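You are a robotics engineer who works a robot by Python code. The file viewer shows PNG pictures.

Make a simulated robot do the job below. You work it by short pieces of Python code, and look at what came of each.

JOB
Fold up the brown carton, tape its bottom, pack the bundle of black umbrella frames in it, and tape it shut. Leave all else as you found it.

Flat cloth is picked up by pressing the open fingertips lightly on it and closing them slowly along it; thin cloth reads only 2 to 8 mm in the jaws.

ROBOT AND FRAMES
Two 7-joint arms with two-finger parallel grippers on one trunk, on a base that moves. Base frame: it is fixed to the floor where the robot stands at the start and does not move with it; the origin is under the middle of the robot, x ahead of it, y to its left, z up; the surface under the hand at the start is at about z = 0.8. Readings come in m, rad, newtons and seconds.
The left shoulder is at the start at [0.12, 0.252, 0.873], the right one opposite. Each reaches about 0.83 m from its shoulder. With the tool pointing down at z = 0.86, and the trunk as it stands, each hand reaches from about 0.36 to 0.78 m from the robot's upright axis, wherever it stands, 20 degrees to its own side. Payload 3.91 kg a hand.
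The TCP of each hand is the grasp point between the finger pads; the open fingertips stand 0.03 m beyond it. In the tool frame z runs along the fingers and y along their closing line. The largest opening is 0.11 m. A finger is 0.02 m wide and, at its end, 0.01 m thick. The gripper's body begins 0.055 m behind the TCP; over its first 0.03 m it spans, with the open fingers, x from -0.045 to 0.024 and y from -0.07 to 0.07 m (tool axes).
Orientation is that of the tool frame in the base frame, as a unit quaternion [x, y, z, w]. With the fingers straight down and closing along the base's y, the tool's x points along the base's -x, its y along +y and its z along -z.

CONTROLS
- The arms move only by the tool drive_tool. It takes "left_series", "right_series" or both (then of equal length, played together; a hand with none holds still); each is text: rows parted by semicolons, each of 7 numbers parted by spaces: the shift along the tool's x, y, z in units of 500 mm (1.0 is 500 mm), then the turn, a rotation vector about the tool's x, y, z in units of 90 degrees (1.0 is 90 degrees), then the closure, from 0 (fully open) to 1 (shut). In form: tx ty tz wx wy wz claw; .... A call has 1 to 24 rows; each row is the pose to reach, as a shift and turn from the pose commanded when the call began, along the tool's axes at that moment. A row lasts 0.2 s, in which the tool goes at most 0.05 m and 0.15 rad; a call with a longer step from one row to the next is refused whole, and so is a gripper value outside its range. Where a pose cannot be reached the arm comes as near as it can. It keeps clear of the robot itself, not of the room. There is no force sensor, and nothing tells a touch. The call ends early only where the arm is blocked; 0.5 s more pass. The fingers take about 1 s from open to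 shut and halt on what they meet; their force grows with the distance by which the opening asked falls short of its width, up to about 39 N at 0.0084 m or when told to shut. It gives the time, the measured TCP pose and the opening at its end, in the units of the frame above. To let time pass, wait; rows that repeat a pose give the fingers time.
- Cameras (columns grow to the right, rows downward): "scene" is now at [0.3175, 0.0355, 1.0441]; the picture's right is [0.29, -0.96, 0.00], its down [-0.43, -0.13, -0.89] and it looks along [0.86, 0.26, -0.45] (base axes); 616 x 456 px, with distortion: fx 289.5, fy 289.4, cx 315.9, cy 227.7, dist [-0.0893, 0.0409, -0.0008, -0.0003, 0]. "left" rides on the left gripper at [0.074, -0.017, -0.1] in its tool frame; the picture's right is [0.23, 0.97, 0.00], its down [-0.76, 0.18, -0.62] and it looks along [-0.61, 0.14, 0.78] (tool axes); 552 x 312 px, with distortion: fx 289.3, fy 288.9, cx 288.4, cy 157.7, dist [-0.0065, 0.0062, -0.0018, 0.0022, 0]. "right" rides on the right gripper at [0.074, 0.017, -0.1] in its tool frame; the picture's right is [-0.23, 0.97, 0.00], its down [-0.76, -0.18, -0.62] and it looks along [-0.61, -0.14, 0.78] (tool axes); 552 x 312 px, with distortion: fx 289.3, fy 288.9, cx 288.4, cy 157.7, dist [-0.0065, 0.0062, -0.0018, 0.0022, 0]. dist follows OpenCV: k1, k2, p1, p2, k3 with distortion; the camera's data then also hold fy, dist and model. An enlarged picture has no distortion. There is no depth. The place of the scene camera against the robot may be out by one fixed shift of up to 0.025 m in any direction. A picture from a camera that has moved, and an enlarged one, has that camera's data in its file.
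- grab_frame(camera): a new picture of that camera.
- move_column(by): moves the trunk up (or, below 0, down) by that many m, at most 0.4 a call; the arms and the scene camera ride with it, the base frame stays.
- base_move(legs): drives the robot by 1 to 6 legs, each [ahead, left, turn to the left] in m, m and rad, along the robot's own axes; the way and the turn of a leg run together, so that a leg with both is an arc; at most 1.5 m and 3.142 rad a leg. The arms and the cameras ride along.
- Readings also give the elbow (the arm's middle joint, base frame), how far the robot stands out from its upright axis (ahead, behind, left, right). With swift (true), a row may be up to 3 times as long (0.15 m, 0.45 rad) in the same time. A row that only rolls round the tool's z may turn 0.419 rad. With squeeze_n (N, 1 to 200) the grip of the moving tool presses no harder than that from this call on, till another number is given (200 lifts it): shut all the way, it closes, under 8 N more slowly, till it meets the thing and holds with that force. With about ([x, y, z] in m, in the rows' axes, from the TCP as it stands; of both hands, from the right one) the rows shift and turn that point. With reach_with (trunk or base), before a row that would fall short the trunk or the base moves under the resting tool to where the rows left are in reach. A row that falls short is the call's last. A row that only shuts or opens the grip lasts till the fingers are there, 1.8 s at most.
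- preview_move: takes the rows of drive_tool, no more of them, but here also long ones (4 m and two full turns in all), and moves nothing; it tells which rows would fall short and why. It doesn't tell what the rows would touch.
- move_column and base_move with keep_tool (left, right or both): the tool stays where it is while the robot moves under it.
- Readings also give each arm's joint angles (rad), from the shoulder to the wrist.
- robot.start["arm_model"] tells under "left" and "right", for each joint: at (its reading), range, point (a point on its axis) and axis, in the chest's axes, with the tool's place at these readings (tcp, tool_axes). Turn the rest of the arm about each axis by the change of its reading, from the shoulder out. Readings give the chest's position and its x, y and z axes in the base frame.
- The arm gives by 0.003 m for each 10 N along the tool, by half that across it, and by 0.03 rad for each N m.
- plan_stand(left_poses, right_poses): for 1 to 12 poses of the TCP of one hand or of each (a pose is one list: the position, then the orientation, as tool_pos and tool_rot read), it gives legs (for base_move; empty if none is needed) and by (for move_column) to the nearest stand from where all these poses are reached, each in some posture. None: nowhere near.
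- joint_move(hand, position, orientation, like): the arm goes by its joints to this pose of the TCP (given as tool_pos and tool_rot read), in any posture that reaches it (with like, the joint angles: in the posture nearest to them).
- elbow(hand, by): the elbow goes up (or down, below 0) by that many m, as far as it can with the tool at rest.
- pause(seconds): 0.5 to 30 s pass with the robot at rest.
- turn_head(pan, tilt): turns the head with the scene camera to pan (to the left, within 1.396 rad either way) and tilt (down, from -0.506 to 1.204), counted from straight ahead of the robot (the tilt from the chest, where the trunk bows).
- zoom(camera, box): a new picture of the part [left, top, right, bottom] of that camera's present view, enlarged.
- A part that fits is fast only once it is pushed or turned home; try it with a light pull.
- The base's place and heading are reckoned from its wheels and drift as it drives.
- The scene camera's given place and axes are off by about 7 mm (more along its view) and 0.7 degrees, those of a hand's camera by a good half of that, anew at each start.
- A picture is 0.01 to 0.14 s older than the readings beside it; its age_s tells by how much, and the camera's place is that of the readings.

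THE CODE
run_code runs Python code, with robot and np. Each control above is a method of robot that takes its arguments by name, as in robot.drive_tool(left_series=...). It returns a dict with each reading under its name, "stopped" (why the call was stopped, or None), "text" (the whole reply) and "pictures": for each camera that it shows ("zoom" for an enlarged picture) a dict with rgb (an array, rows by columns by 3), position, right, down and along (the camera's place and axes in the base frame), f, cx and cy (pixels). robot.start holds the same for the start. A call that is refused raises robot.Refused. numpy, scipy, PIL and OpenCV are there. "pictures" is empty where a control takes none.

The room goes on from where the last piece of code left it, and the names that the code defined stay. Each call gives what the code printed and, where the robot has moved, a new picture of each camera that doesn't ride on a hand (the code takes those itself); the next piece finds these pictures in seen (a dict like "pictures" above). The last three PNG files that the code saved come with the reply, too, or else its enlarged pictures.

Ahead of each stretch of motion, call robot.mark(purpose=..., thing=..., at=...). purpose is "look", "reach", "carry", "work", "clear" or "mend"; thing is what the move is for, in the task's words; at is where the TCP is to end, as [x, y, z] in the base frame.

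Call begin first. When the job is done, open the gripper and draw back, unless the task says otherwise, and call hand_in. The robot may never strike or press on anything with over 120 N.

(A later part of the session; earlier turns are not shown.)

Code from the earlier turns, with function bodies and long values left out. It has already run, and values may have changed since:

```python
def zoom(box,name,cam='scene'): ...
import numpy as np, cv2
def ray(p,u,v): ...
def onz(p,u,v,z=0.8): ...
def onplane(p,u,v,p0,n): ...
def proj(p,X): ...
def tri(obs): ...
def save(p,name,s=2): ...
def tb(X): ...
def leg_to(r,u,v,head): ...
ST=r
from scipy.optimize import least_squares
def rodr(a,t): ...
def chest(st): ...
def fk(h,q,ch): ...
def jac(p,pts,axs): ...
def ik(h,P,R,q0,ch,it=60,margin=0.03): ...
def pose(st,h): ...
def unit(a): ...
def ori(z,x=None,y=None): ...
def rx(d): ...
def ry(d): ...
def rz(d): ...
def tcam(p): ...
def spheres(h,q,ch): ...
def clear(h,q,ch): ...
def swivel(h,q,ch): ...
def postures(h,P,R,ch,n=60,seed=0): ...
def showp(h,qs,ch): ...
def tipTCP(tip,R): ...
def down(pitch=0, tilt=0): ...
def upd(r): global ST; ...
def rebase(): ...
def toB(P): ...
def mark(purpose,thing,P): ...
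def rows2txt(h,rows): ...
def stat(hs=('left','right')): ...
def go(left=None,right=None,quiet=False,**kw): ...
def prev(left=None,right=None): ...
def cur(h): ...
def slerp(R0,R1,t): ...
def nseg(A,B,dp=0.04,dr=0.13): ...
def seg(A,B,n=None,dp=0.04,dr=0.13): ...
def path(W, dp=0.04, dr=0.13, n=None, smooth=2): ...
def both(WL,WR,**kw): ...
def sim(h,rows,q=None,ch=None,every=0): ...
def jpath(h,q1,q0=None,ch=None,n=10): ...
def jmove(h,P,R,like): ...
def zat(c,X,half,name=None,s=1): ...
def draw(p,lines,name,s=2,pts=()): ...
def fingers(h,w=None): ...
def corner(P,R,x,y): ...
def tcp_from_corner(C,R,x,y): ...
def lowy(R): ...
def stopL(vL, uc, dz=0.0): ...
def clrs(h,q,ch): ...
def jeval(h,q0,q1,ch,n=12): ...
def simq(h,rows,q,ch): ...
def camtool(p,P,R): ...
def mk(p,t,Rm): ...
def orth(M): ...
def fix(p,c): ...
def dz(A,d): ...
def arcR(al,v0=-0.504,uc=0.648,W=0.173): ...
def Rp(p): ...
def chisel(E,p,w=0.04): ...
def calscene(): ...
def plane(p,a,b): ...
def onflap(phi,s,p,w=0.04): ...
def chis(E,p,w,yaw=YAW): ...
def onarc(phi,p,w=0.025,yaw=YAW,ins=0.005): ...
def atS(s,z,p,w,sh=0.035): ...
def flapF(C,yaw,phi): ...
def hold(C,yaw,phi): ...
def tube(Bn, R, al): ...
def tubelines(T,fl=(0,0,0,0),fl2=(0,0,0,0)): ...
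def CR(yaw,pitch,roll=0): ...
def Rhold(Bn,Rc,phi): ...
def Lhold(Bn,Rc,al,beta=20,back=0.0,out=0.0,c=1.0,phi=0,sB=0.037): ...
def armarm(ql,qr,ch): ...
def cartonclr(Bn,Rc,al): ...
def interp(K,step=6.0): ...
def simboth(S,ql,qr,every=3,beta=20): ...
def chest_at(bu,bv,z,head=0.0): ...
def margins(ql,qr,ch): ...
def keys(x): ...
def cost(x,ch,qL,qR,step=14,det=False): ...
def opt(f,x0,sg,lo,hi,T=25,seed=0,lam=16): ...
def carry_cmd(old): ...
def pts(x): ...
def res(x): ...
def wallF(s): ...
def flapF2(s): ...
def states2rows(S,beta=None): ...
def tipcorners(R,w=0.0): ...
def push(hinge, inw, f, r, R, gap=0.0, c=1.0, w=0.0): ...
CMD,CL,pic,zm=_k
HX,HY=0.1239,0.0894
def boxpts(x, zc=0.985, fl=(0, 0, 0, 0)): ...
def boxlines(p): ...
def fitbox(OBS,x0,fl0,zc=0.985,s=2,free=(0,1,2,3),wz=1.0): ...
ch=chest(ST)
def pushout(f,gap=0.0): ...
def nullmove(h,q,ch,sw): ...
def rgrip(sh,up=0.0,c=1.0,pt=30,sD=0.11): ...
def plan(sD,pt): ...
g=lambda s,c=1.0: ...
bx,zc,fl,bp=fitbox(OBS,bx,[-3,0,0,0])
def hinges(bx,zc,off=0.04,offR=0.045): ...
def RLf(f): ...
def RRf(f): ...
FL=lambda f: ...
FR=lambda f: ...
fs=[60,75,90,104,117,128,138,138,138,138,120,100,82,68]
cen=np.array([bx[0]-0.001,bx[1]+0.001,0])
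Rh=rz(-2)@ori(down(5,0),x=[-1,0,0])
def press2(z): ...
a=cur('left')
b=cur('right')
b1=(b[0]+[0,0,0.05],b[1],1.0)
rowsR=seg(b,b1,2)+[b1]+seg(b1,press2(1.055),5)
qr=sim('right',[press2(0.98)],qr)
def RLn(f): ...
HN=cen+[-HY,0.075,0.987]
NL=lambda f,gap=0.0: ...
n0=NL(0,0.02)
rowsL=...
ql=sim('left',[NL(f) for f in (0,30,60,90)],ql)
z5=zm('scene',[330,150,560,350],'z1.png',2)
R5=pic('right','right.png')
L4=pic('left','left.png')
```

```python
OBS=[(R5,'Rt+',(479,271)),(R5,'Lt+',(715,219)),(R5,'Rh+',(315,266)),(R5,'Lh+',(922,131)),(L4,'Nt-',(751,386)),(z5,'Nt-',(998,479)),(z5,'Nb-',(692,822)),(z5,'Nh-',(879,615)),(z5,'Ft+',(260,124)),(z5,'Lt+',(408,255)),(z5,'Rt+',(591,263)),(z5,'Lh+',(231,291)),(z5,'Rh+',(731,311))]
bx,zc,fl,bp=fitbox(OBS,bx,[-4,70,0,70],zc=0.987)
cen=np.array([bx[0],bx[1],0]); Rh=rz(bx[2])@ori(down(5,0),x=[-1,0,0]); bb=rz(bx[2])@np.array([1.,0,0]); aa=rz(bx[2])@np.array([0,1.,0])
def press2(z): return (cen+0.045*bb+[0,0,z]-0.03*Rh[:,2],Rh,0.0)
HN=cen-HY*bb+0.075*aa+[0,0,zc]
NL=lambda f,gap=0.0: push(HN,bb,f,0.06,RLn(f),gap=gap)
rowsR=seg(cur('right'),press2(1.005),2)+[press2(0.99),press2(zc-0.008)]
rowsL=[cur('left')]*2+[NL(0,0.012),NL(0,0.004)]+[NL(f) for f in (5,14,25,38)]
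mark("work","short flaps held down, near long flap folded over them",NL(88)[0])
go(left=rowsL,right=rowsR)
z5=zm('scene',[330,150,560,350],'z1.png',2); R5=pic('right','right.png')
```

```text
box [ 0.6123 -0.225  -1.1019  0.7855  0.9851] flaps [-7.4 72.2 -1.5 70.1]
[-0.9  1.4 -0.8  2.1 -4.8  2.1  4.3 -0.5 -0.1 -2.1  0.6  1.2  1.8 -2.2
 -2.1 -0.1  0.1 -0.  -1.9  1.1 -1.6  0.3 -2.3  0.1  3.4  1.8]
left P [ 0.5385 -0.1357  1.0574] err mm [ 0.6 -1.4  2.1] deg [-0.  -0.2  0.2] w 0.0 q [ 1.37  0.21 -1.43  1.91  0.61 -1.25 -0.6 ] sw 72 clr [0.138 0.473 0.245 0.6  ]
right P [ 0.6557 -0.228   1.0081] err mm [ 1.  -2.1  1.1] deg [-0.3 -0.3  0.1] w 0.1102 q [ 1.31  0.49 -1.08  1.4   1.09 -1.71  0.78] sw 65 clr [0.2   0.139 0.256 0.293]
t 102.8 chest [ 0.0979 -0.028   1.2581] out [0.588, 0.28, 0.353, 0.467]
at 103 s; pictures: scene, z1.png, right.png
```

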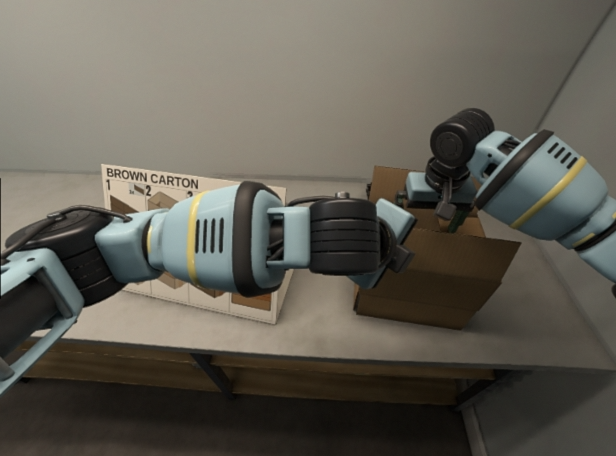

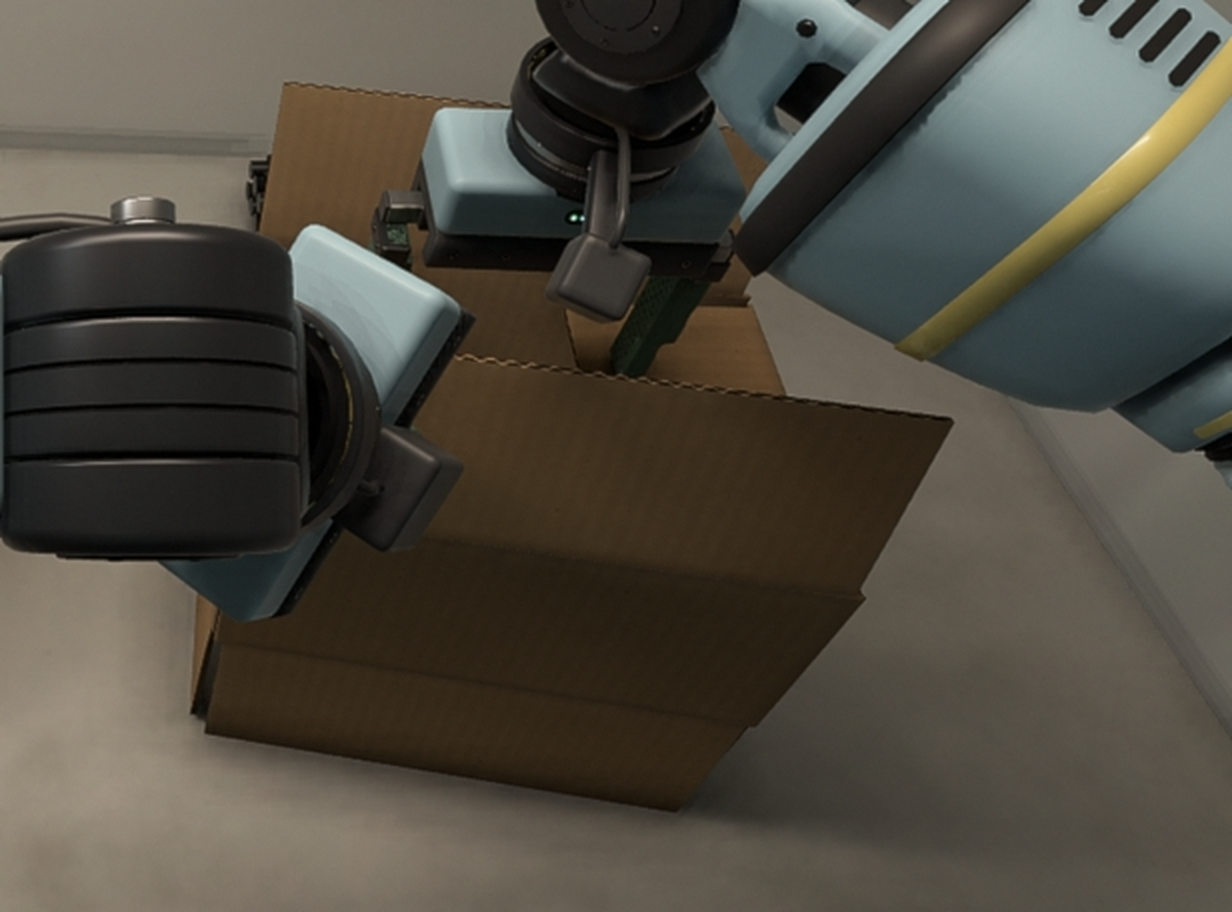

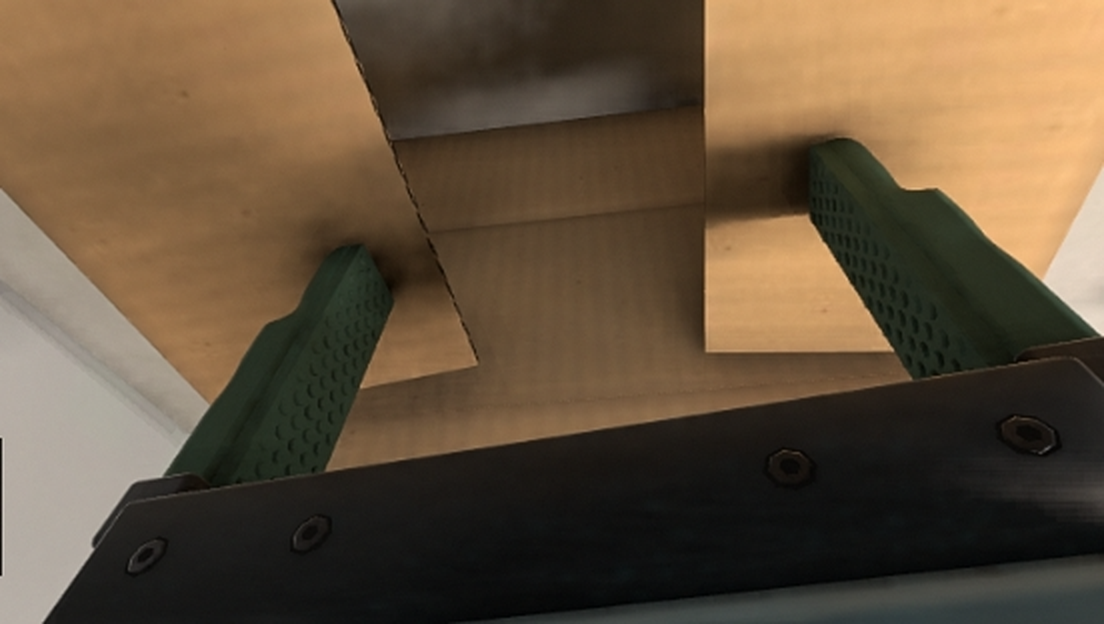

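```python
L4=pic('left','left.png')
def fitbox2(OBS,x0,fl0,zc=0.986,s=2,free=(0,1,2,3)):
    def un(y):
        fl=list(fl0)
        for i,k in enumerate(free): fl[k]=y[7+i]
        p=boxpts(y[:4],zc,fl); c=np.array([y[0],y[1],0.801]); Rt=ry(y[4])@rx(y[5])
        return {k:c+Rt@(v-c)+[0,0,y[6]] for k,v in p.items()},fl
    def res(y):
        p,fl=un(y); r=[(proj(c,p[k])[0]-np.array(uv)/s+0.25)/c['f']*np.linalg.norm(p[k]-c['position'])*1000 for c,k,uv in OBS]
        return np.r_[np.concatenate(r),(y[6]-0.09*abs(np.radians(y[4]))-0.12*abs(np.radians(y[5])))*1000,y[3]*0.3,y[4]*0.2,y[5]*0.5,(np.array(fl)-fl0)*0.05]
    o=least_squares(res,np.r_[x0,0,0,0,[fl0[k] for k in free]]); p,fl=un(o.x)
    print('box',np.round(o.x[:7],4),'flaps',np.round(fl,1)); print(np.round(o.fun[:2*len(OBS)],1)); return o.x,fl,p
OBS=[(R5,'Rt+',(477,365)),(R5,'Lt+',(706,351)),(z5,'Nt-',(952,419)),(z5,'Nb-',(678,811)),(z5,'Nb+',(205,733)),(z5,'Lb-',(193,712)),(z5,'Nh-',(860,596)),(z5,'Ft+',(285,83)),(z5,'Rh+',(749,307)),(z5,'Rt+',(567,313))]
y,fl,bp=fitbox2(OBS,bx,[-7,97,15,97],free=(1,2,3))
draw(z5,boxlines(bp),'z1.png'); P,R=pose(ST,'left'); print('left tip',P+0.03*R[:,2],bp['Nh+'],bp['Nh-'])
```

```text
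box [ 0.6283 -0.2264 -7.5837  2.325   0.8742  0.5682  0.0012] flaps [-7.  99.8 12.9 98.7]
[-0.8 -1.4  2.2  0.   0.7 -0.6  0.6 -0.9  0.  -2.   0.4  2.5 -1.6  0.4
 -0.1 -0.5  2.   0.9 -0.6 -1.4]
left tip [ 0.5548 -0.1502  1.0369] [ 0.5576 -0.1034  0.9896] [ 0.5265 -0.3367  0.9877]
at 103 s; pictures: left.png, z1.png
```

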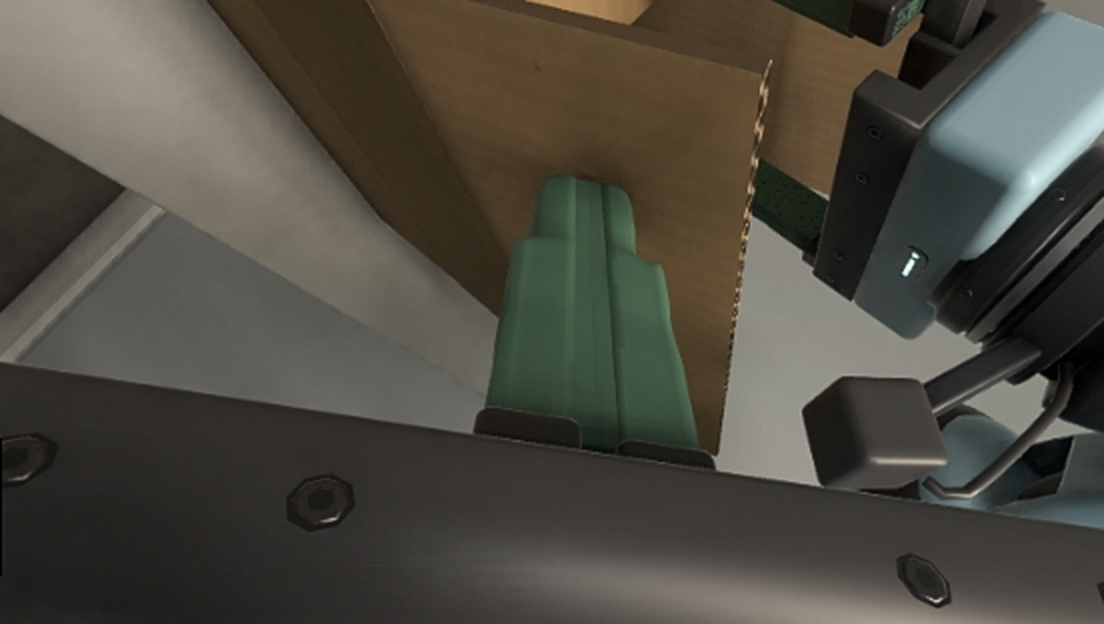

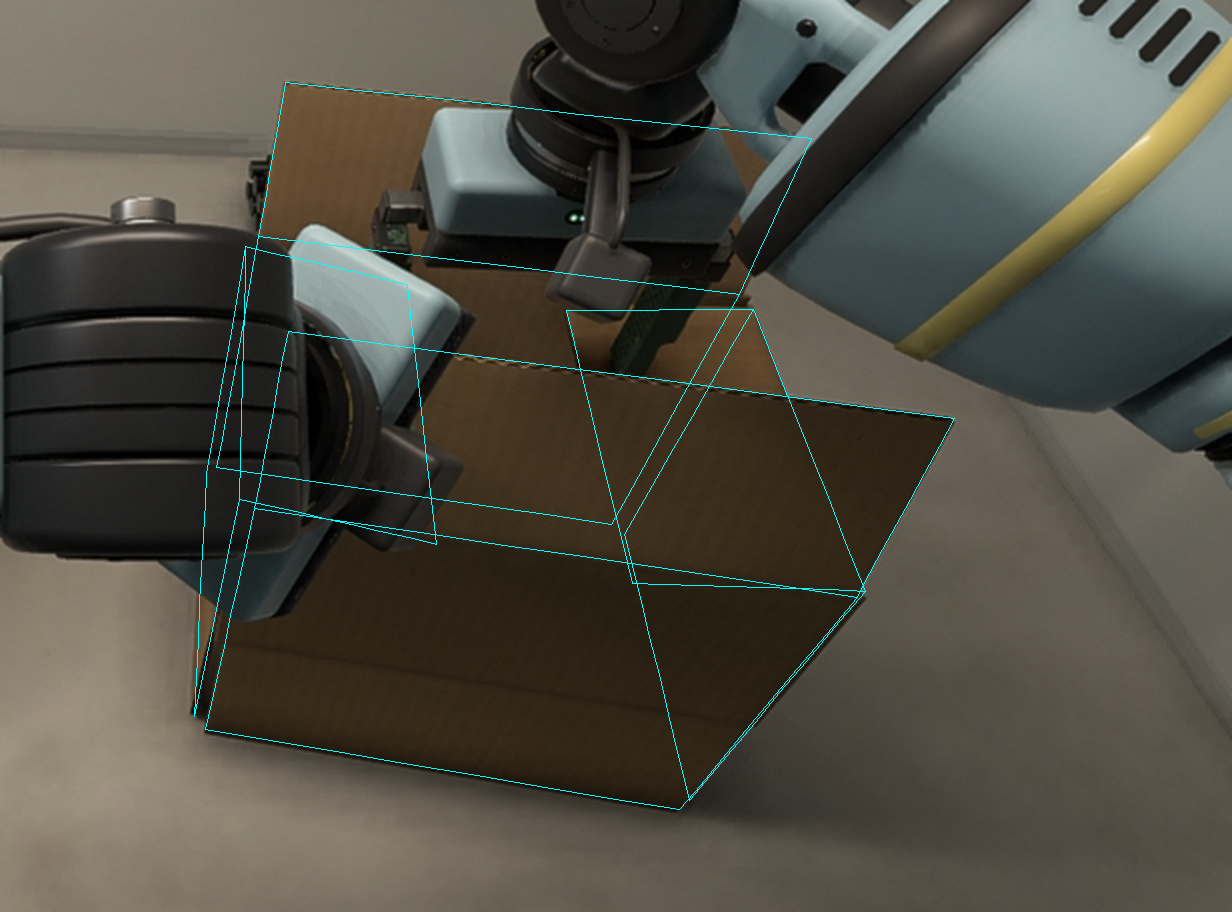

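```python
bx=y[:4].copy(); bb=rz(bx[2])@np.array([1.,0,0]); aa=rz(bx[2])@np.array([0,1.,0])
P,R=CMD['left']; tip=P+0.03*R[:,2]; HN=bp['Nh+']+aa*((tip-bp['Nh+'])@aa); HN[2]=0.987
o=least_squares(lambda x:(push(HN,bb,x[0],x[1],R)[0]-P)*1000,[13,0.055],x_scale=[1,0.001]); print(o.x,o.fun); f0,r0=o.x
def NL(f,r):
    Rr=slerp(R,rz(-46)@ori(down(42,0),x=[0,1,0]),np.clip((f-f0)/70,0,1)); A=push(HN,bb,f,r,Rr); return dz(A,-o.fun/1000)
rows=[NL(f0+3,r0-0.003),NL(f0+9,r0-0.006),NL(f0+16,r0-0.009),NL(f0+24,r0-0.0115),NL(f0+34,r0-0.013)]
go(left=rows); stat(('right',))
z5=zm('scene',[330,150,560,350],'z1.png',2)
```

```text
[15.7211  0.055 ] [-0.  0.  0.]
left P [ 0.5644 -0.139   1.0445] err mm [ 0.2 -1.2  3.2] deg [-0.  -0.   0.1] w 0.0 q [ 1.38  0.2  -1.43  1.79  0.69 -1.17 -0.71] sw 73 clr [0.111 0.468 0.236 0.602]
t 104.2 chest [ 0.0981 -0.0281  1.2579] out [0.588, 0.28, 0.344, 0.467]
right P [ 0.6556 -0.2276  1.008 ] err mm [ 0.9 -1.7  1. ] deg [-0.3 -0.3  0.1] w 0.1102 q [ 1.32  0.49 -1.08  1.4   1.09 -1.71  0.78] sw 65 clr [0.2   0.139 0.257 0.293]
t 104.2 chest [ 0.0981 -0.0281  1.2579] out [0.588, 0.28, 0.344, 0.467]
at 104 s; pictures: scene, z1.png
```

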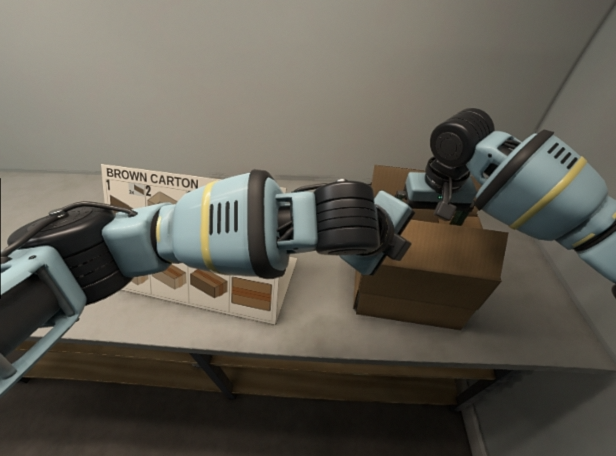

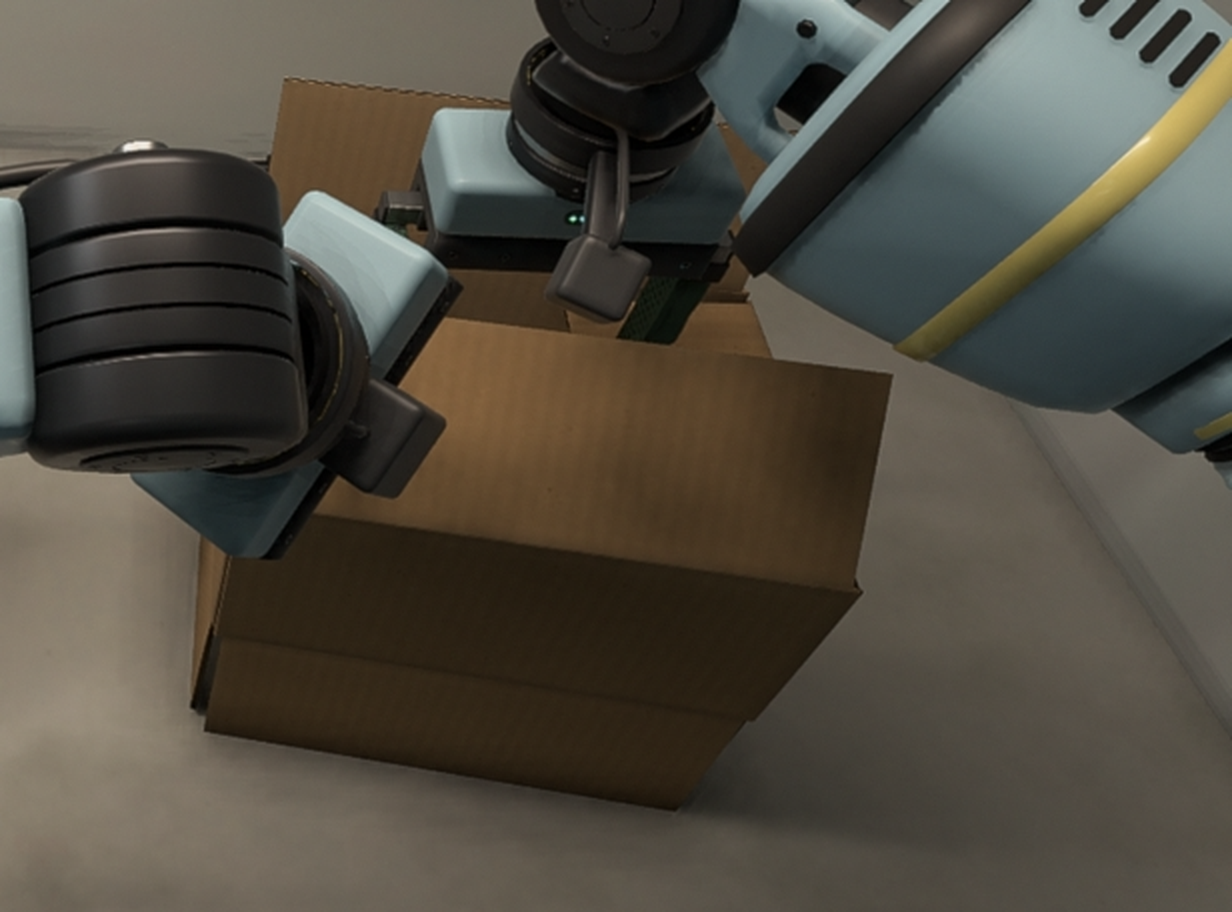

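```python
import inspect
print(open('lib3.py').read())
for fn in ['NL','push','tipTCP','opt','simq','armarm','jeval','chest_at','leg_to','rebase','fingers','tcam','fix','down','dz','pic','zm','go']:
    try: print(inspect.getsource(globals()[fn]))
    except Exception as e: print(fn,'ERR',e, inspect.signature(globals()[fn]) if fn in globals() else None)
a=pic('scene','s.png'); b=pic('left','left.png'); c=pic('right','right.png'); stat()
```

```text
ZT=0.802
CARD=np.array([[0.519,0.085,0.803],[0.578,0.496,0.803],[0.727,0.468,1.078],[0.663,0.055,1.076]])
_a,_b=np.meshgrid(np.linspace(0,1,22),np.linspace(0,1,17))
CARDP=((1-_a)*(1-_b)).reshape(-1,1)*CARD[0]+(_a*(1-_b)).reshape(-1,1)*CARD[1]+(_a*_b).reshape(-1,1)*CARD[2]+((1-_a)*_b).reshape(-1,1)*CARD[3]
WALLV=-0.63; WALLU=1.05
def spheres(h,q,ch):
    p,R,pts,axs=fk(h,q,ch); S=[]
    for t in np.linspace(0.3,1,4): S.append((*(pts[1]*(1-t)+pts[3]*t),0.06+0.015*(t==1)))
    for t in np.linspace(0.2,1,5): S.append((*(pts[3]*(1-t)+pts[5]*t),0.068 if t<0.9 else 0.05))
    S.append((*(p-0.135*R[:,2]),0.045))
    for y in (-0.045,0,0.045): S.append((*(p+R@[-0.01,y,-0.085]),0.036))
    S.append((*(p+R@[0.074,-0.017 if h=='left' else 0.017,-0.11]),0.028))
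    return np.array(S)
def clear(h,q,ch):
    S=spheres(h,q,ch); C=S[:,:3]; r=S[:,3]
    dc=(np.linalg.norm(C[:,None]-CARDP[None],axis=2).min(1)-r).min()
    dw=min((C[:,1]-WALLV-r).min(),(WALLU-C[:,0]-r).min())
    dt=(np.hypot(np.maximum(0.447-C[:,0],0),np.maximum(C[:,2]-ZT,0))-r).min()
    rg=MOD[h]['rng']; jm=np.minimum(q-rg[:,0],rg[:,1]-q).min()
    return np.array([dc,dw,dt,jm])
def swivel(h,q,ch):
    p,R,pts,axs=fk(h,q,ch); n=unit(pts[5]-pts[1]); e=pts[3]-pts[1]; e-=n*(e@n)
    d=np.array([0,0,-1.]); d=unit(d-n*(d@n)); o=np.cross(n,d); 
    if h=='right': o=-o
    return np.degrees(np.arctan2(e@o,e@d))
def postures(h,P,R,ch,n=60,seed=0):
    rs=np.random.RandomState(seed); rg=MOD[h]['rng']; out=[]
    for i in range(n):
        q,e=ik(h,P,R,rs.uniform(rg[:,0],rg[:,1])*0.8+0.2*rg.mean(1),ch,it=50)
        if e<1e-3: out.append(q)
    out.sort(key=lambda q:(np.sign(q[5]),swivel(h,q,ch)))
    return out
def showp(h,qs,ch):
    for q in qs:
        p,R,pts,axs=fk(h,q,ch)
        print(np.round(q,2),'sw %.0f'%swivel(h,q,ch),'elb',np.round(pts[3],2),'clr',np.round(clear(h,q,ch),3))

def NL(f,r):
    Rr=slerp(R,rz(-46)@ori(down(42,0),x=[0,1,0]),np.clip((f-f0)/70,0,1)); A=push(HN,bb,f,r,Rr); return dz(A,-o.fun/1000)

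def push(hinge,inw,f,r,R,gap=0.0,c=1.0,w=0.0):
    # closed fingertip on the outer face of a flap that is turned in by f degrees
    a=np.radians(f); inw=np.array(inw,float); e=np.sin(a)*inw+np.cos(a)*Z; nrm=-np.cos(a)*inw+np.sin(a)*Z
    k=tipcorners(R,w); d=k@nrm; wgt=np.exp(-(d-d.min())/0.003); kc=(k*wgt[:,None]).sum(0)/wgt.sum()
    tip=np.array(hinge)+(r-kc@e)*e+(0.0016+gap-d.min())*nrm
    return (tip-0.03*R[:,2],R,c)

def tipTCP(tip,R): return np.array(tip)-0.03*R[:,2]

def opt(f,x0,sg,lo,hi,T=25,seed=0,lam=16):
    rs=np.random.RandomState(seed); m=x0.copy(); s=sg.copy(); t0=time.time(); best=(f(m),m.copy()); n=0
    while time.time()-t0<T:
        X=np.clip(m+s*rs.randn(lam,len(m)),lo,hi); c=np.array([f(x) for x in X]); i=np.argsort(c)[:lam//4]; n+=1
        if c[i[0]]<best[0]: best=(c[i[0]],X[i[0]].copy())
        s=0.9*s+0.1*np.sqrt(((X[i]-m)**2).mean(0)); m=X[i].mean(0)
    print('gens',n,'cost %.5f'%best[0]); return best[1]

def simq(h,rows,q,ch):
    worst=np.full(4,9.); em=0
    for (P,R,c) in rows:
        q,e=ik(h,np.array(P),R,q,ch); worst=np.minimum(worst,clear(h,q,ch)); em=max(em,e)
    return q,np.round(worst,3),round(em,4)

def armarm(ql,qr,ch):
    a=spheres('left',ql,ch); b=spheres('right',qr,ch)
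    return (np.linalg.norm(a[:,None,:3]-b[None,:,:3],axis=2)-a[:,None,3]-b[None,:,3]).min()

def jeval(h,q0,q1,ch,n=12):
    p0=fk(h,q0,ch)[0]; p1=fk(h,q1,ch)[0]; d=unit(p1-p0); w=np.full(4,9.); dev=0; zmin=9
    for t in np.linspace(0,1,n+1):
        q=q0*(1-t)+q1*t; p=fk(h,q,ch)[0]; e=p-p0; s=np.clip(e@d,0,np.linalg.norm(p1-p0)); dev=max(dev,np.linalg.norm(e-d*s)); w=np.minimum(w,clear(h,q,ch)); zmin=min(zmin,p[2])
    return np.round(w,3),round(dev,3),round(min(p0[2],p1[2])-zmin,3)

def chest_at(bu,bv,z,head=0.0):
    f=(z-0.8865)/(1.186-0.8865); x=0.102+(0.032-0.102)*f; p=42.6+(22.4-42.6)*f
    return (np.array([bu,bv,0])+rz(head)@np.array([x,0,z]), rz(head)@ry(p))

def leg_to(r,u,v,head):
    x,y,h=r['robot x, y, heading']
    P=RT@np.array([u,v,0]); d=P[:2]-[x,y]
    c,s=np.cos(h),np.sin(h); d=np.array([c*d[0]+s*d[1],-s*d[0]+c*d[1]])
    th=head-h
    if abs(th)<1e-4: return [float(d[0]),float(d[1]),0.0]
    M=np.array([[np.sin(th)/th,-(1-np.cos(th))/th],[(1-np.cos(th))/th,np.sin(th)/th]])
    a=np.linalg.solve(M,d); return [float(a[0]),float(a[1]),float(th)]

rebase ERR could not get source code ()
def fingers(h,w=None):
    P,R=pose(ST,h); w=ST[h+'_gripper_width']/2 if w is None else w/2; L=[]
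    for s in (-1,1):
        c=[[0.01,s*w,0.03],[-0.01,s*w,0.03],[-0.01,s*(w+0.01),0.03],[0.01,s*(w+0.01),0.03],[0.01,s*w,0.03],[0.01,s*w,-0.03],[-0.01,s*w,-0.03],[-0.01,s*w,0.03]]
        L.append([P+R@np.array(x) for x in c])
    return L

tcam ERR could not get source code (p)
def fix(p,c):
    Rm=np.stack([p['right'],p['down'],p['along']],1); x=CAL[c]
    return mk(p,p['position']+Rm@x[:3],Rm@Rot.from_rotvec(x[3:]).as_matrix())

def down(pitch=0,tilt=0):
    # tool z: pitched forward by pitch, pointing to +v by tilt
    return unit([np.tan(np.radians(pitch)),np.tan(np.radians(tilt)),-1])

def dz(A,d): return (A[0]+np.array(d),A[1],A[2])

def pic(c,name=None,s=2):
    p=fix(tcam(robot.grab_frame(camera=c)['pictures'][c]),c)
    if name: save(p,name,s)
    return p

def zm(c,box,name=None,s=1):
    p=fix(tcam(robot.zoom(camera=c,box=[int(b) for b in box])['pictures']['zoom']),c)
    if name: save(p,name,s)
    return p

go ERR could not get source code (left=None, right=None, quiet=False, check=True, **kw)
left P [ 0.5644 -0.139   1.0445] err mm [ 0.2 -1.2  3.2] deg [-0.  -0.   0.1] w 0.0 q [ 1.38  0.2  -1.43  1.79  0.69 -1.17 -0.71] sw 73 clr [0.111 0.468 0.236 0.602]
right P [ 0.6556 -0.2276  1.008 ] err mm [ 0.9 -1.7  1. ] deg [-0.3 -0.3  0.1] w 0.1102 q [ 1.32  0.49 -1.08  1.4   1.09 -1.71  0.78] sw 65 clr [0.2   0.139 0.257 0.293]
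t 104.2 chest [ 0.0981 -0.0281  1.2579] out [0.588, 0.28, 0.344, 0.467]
at 104 s; pictures: s.png, left.png, right.png
```

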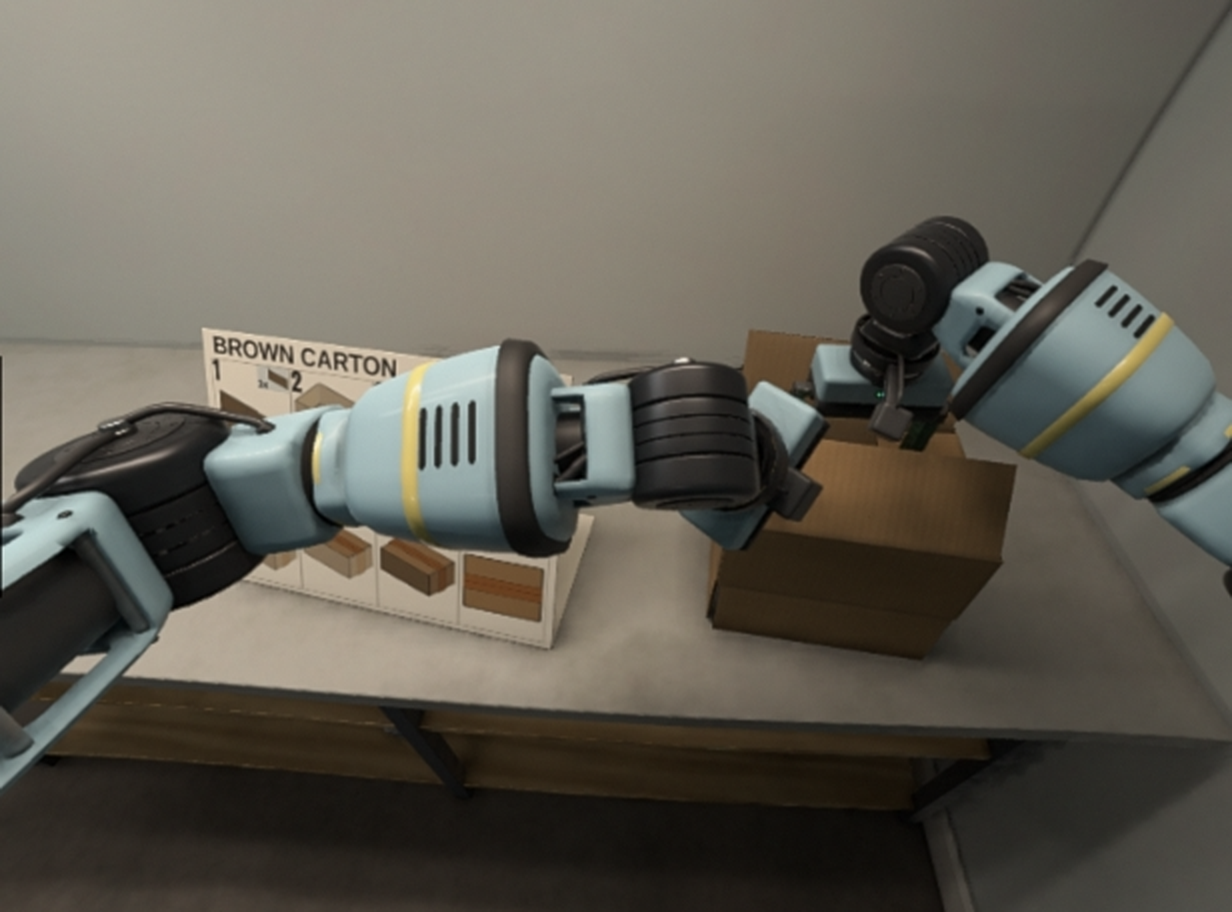

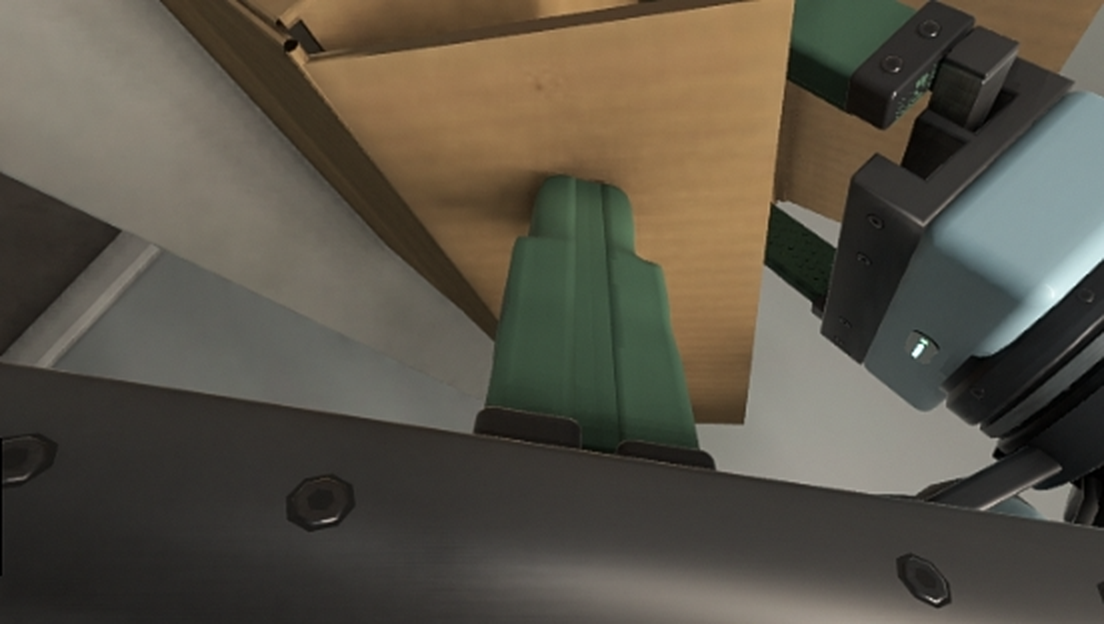

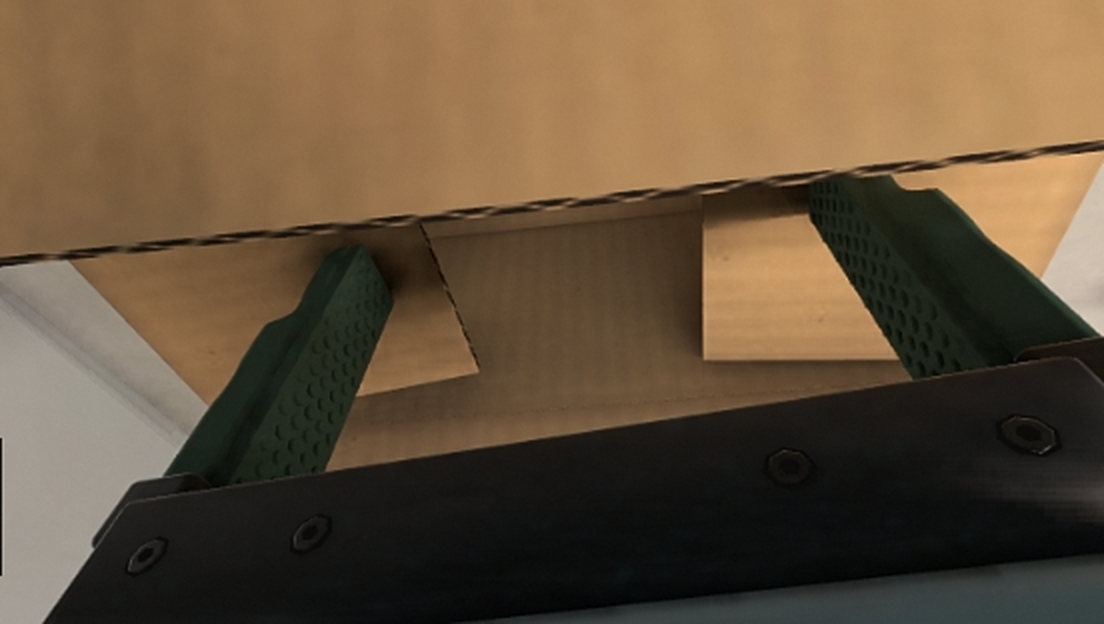

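```python
import time
print(f0,r0,HN,bb,o.fun)
A=NL(f0+34,r0-0.013); print(A[0],cur('left')[0]); print(np.round(A[1],3)); print(np.round(cur('left')[1],3))
rows=[NL(f,r) for f,r in [(56,0.0415),(62,0.041),(68,0.0415),(74,0.042),(80,0.0425),(85,0.043),(88,0.043)]]
for r_ in rows: print(np.round(r_[0],4),np.round(r_[0]+0.03*r_[1][:,2],4))
ql=sim('left',rows); print(armarm(ql,np.array(ST['right_joint angles']),chest(ST)))
print(ST['text'])
```

```text
15.721070263618476 0.055018480006437144 [ 0.5516 -0.1486  0.987 ] [ 0.9913 -0.132   0.    ] [-0.  0.  0.]
[ 0.5641 -0.1377  1.0413] [ 0.5641 -0.1377  1.0413]
[[ 0.694  0.514  0.504]
 [ 0.72  -0.496 -0.485]
 [ 0.001  0.699 -0.715]]
[[ 0.694  0.514  0.504]
 [ 0.72  -0.496 -0.485]
 [ 0.001  0.699 -0.715]]
[ 0.5683 -0.1382  1.0391] [ 0.5832 -0.1528  1.0175]
[ 0.5716 -0.1387  1.0362] [ 0.5863 -0.1532  1.0145]
[ 0.5754 -0.1392  1.0332] [ 0.5899 -0.1537  1.0113]
[ 0.5788 -0.1396  1.0296] [ 0.5931 -0.1541  1.0076]
[ 0.5819 -0.14    1.0255] [ 0.5961 -0.1545  1.0033]
[ 0.5844 -0.1404  1.0217] [ 0.5984 -0.1548  0.9995]
[ 0.5854 -0.1405  1.0193] [ 0.5993 -0.1549  0.997 ]
left n 7 worst clr [0.089 0.443 0.214 0.583] maxerr 0.0001 end q [ 1.37  0.18 -1.45  1.67  0.76 -1.09 -0.82] sw 73
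0.012478822358035772
time_s: 104.2
left_tool_pos: [0.571, 0.1086, 1.0445]
left_tool_rot: [0.755, 0.536, 0.219, 0.308]
left_gripper_width: 0.0
left_joint angles: [1.382, 0.201, -1.428, 1.789, 0.691, -1.168, -0.709]
left_elbow: [0.2881, 0.4148, 1.1489]
right_tool_pos: [0.6908, 0.066, 1.008]
right_tool_rot: [-0.204, 0.978, 0.007, 0.046]
right_gripper_width: 0.1102
right_joint angles: [1.316, 0.494, -1.08, 1.405, 1.093, -1.714, 0.78]
right_elbow: [0.5398, -0.21, 1.1457]
left joints allow a turn about the tool's z of: [3.665, -2.793]
trunk travel left (down, up): [-0.508, 0.007]
robot x, y, heading: [0.1101, 0.0206, 0.423]
stands out: [0.588, 0.28, 0.344, 0.467]
chest position: [0.1009, 0.0153, 1.2579]
chest axes: [[0.901, 0.4063, -0.1521], [-0.4112, 0.9116, -0.0002], [0.1386, 0.0628, 0.9884]]
head pan, tilt: [0.052, 0.799]
at 104 s; pictures: none, as the robot has not moved
```

```python
rows=[NL(f,r) for f,r in [(57,0.0415),(64,0.041),(71,0.0415),(78,0.042),(84,0.0425),(88,0.043)]]
mark('work','near long bottom flap of the carton',rows[-1][0])
go(left=rows)
a=zm('scene',[330,150,560,350],'s.png'); b=pic('left','left.png'); c=pic('right','right.png')
```

```text
left P [ 0.5851 -0.1408  1.025 ] err mm [-0.3 -0.4  5.7] deg [-0.1 -0.1  0.6] w 0.0 q [ 1.38  0.18 -1.44  1.67  0.76 -1.1  -0.81] sw 73 clr [0.092 0.444 0.221 0.579]
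t 105.9 chest [ 0.0974 -0.0279  1.2581] out [0.587, 0.28, 0.339, 0.466]
at 106 s; pictures: scene, s.png, left.png, right.png
```

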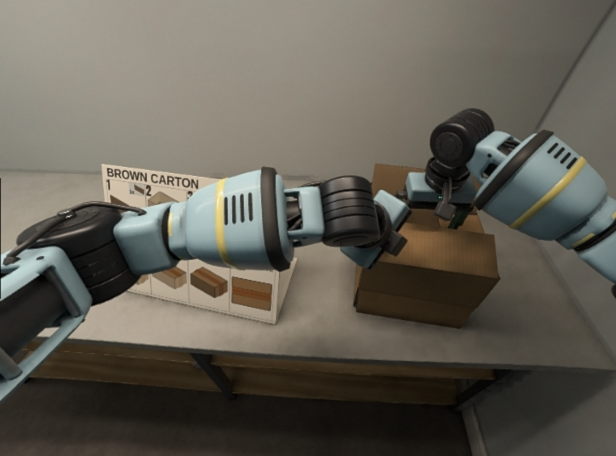

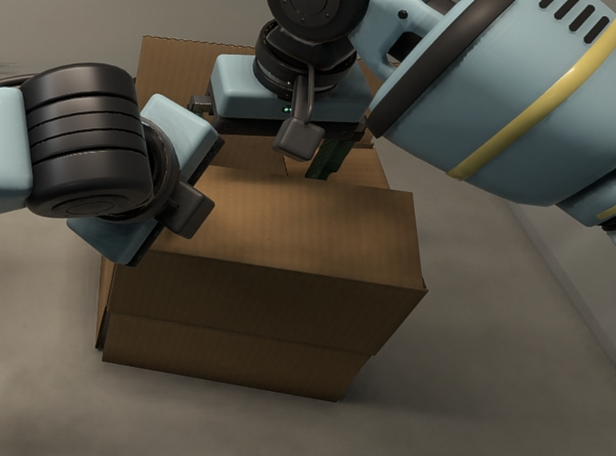

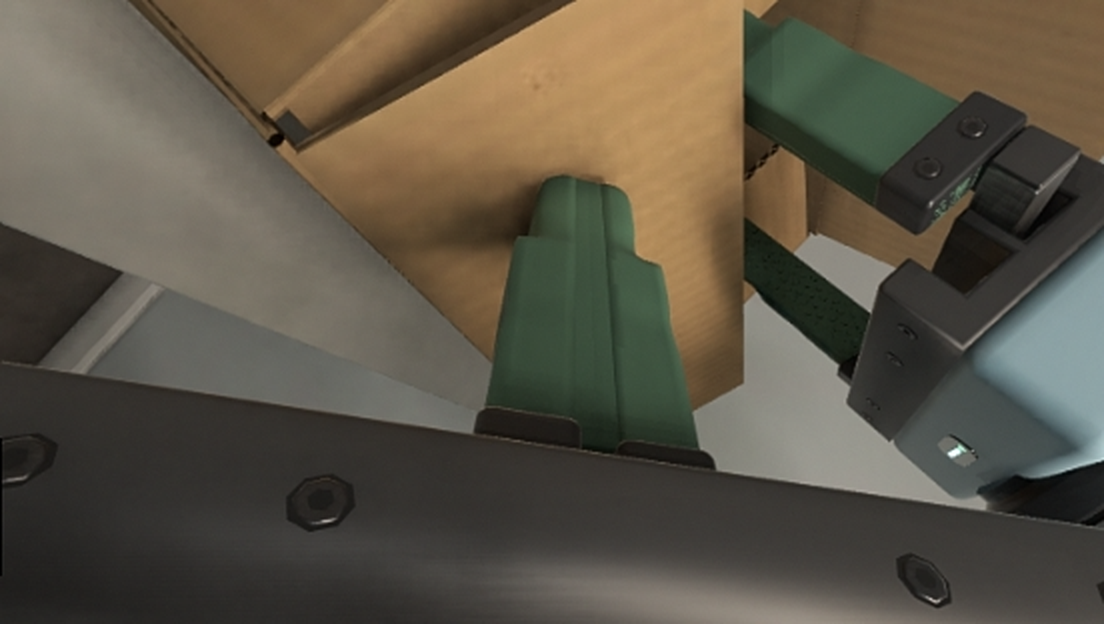

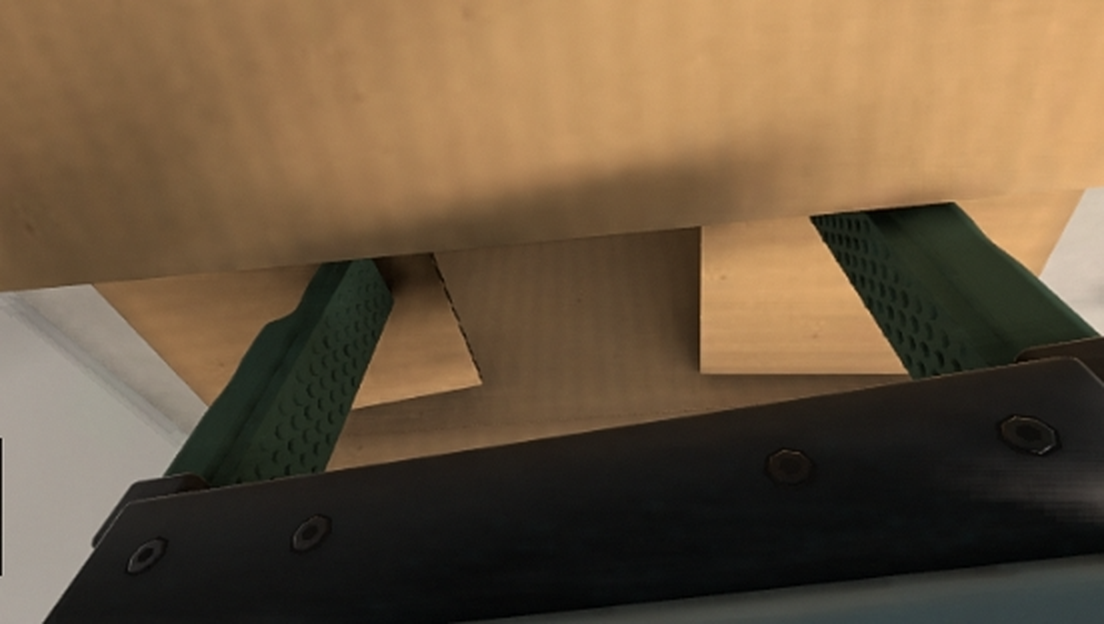

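```python
z1=zm('scene',[400,190,510,300],'z1.png',2); z2=zm('left',[60,0,260,113],'z2.png',2); z3=zm('left',[300,0,500,113],'z3.png',2)
print(z1['rgb'].shape,z2['rgb'].shape)
```

```text
(456, 616, 3) (315, 552, 3)
at 106 s; pictures: z1.png, z2.png, z3.png
```

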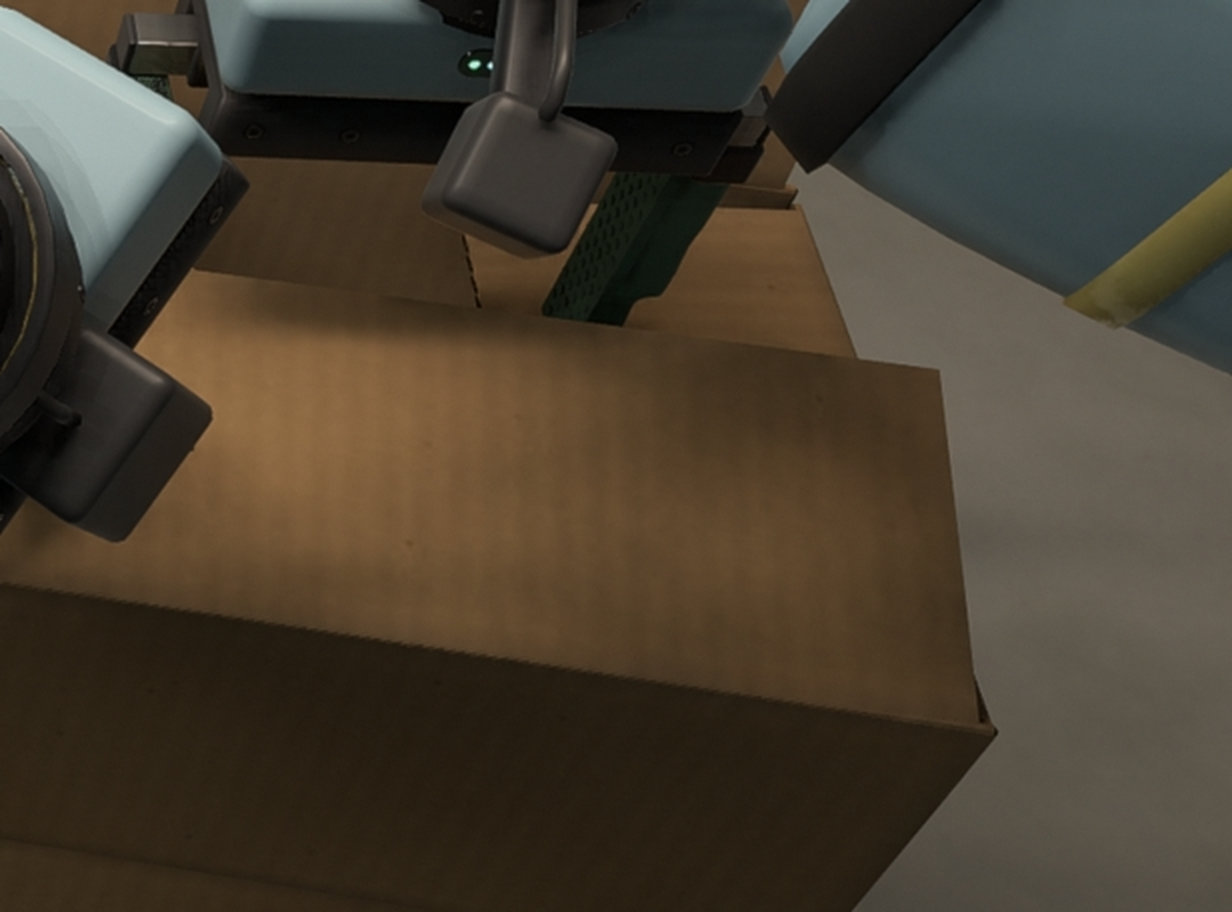

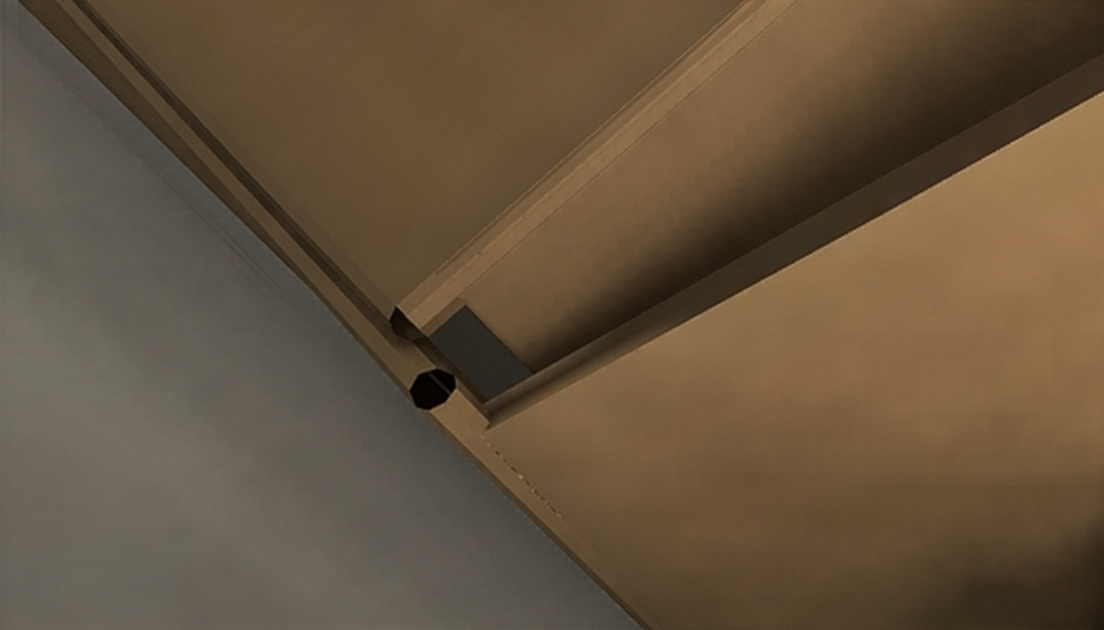

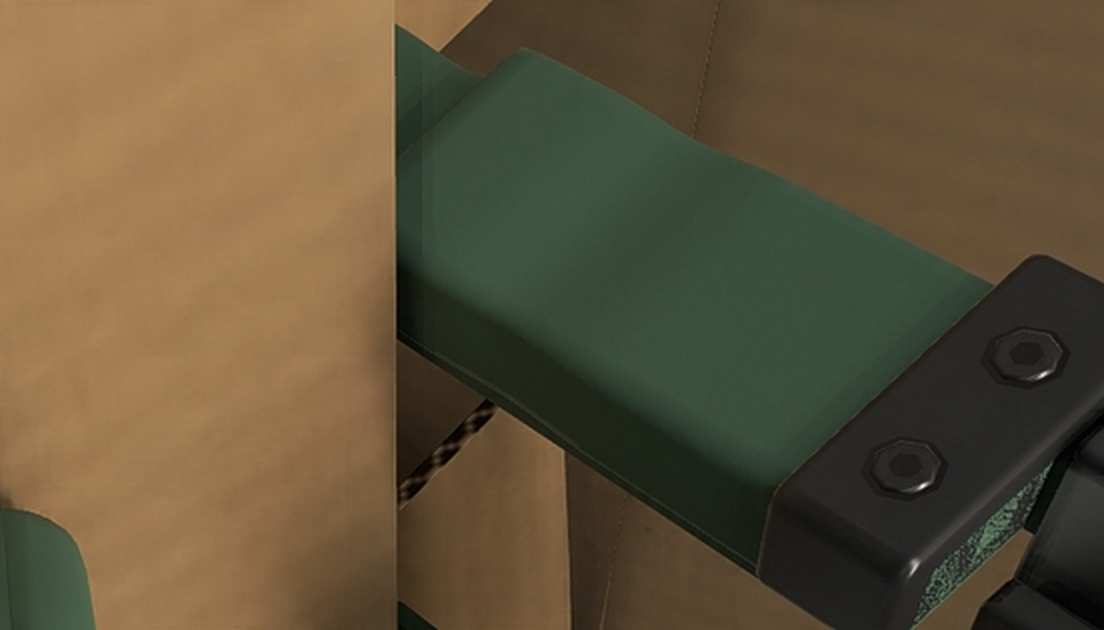

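```python
OBS=[(z1,'Nt-',(940,371)),(z1,'Nh-',(980,724)),(z1,'Fh-',(790,190)),(z2,'Nh+',(487,417)),(b,'Nt-',(744,384)),(a,'Ft+',(286,72)),(a,'Nb-',(676,802)),(a,'Nb+',(208,722))]
X,zc,fl,p=fitbox(OBS,[0.629,-0.226,-7.5,2],[-7,98,75,98],zc=0.987,free=(0,2))
draw(a,boxlines(p)+fingers('left')+fingers('right'),'s.png')
```

```text
box [ 0.6388 -0.2298 -8.4794  2.2904  0.9881] flaps [-5.2 98.  73.  98. ]
[ 1.5  2.3  1.2  2.7 -1.  -3.2 -5.1  3.1 -1.3  1.3  1.5  0.1 -0.3 -5.
 -0.3 -6.4]
at 106 s; pictures: s.png
```

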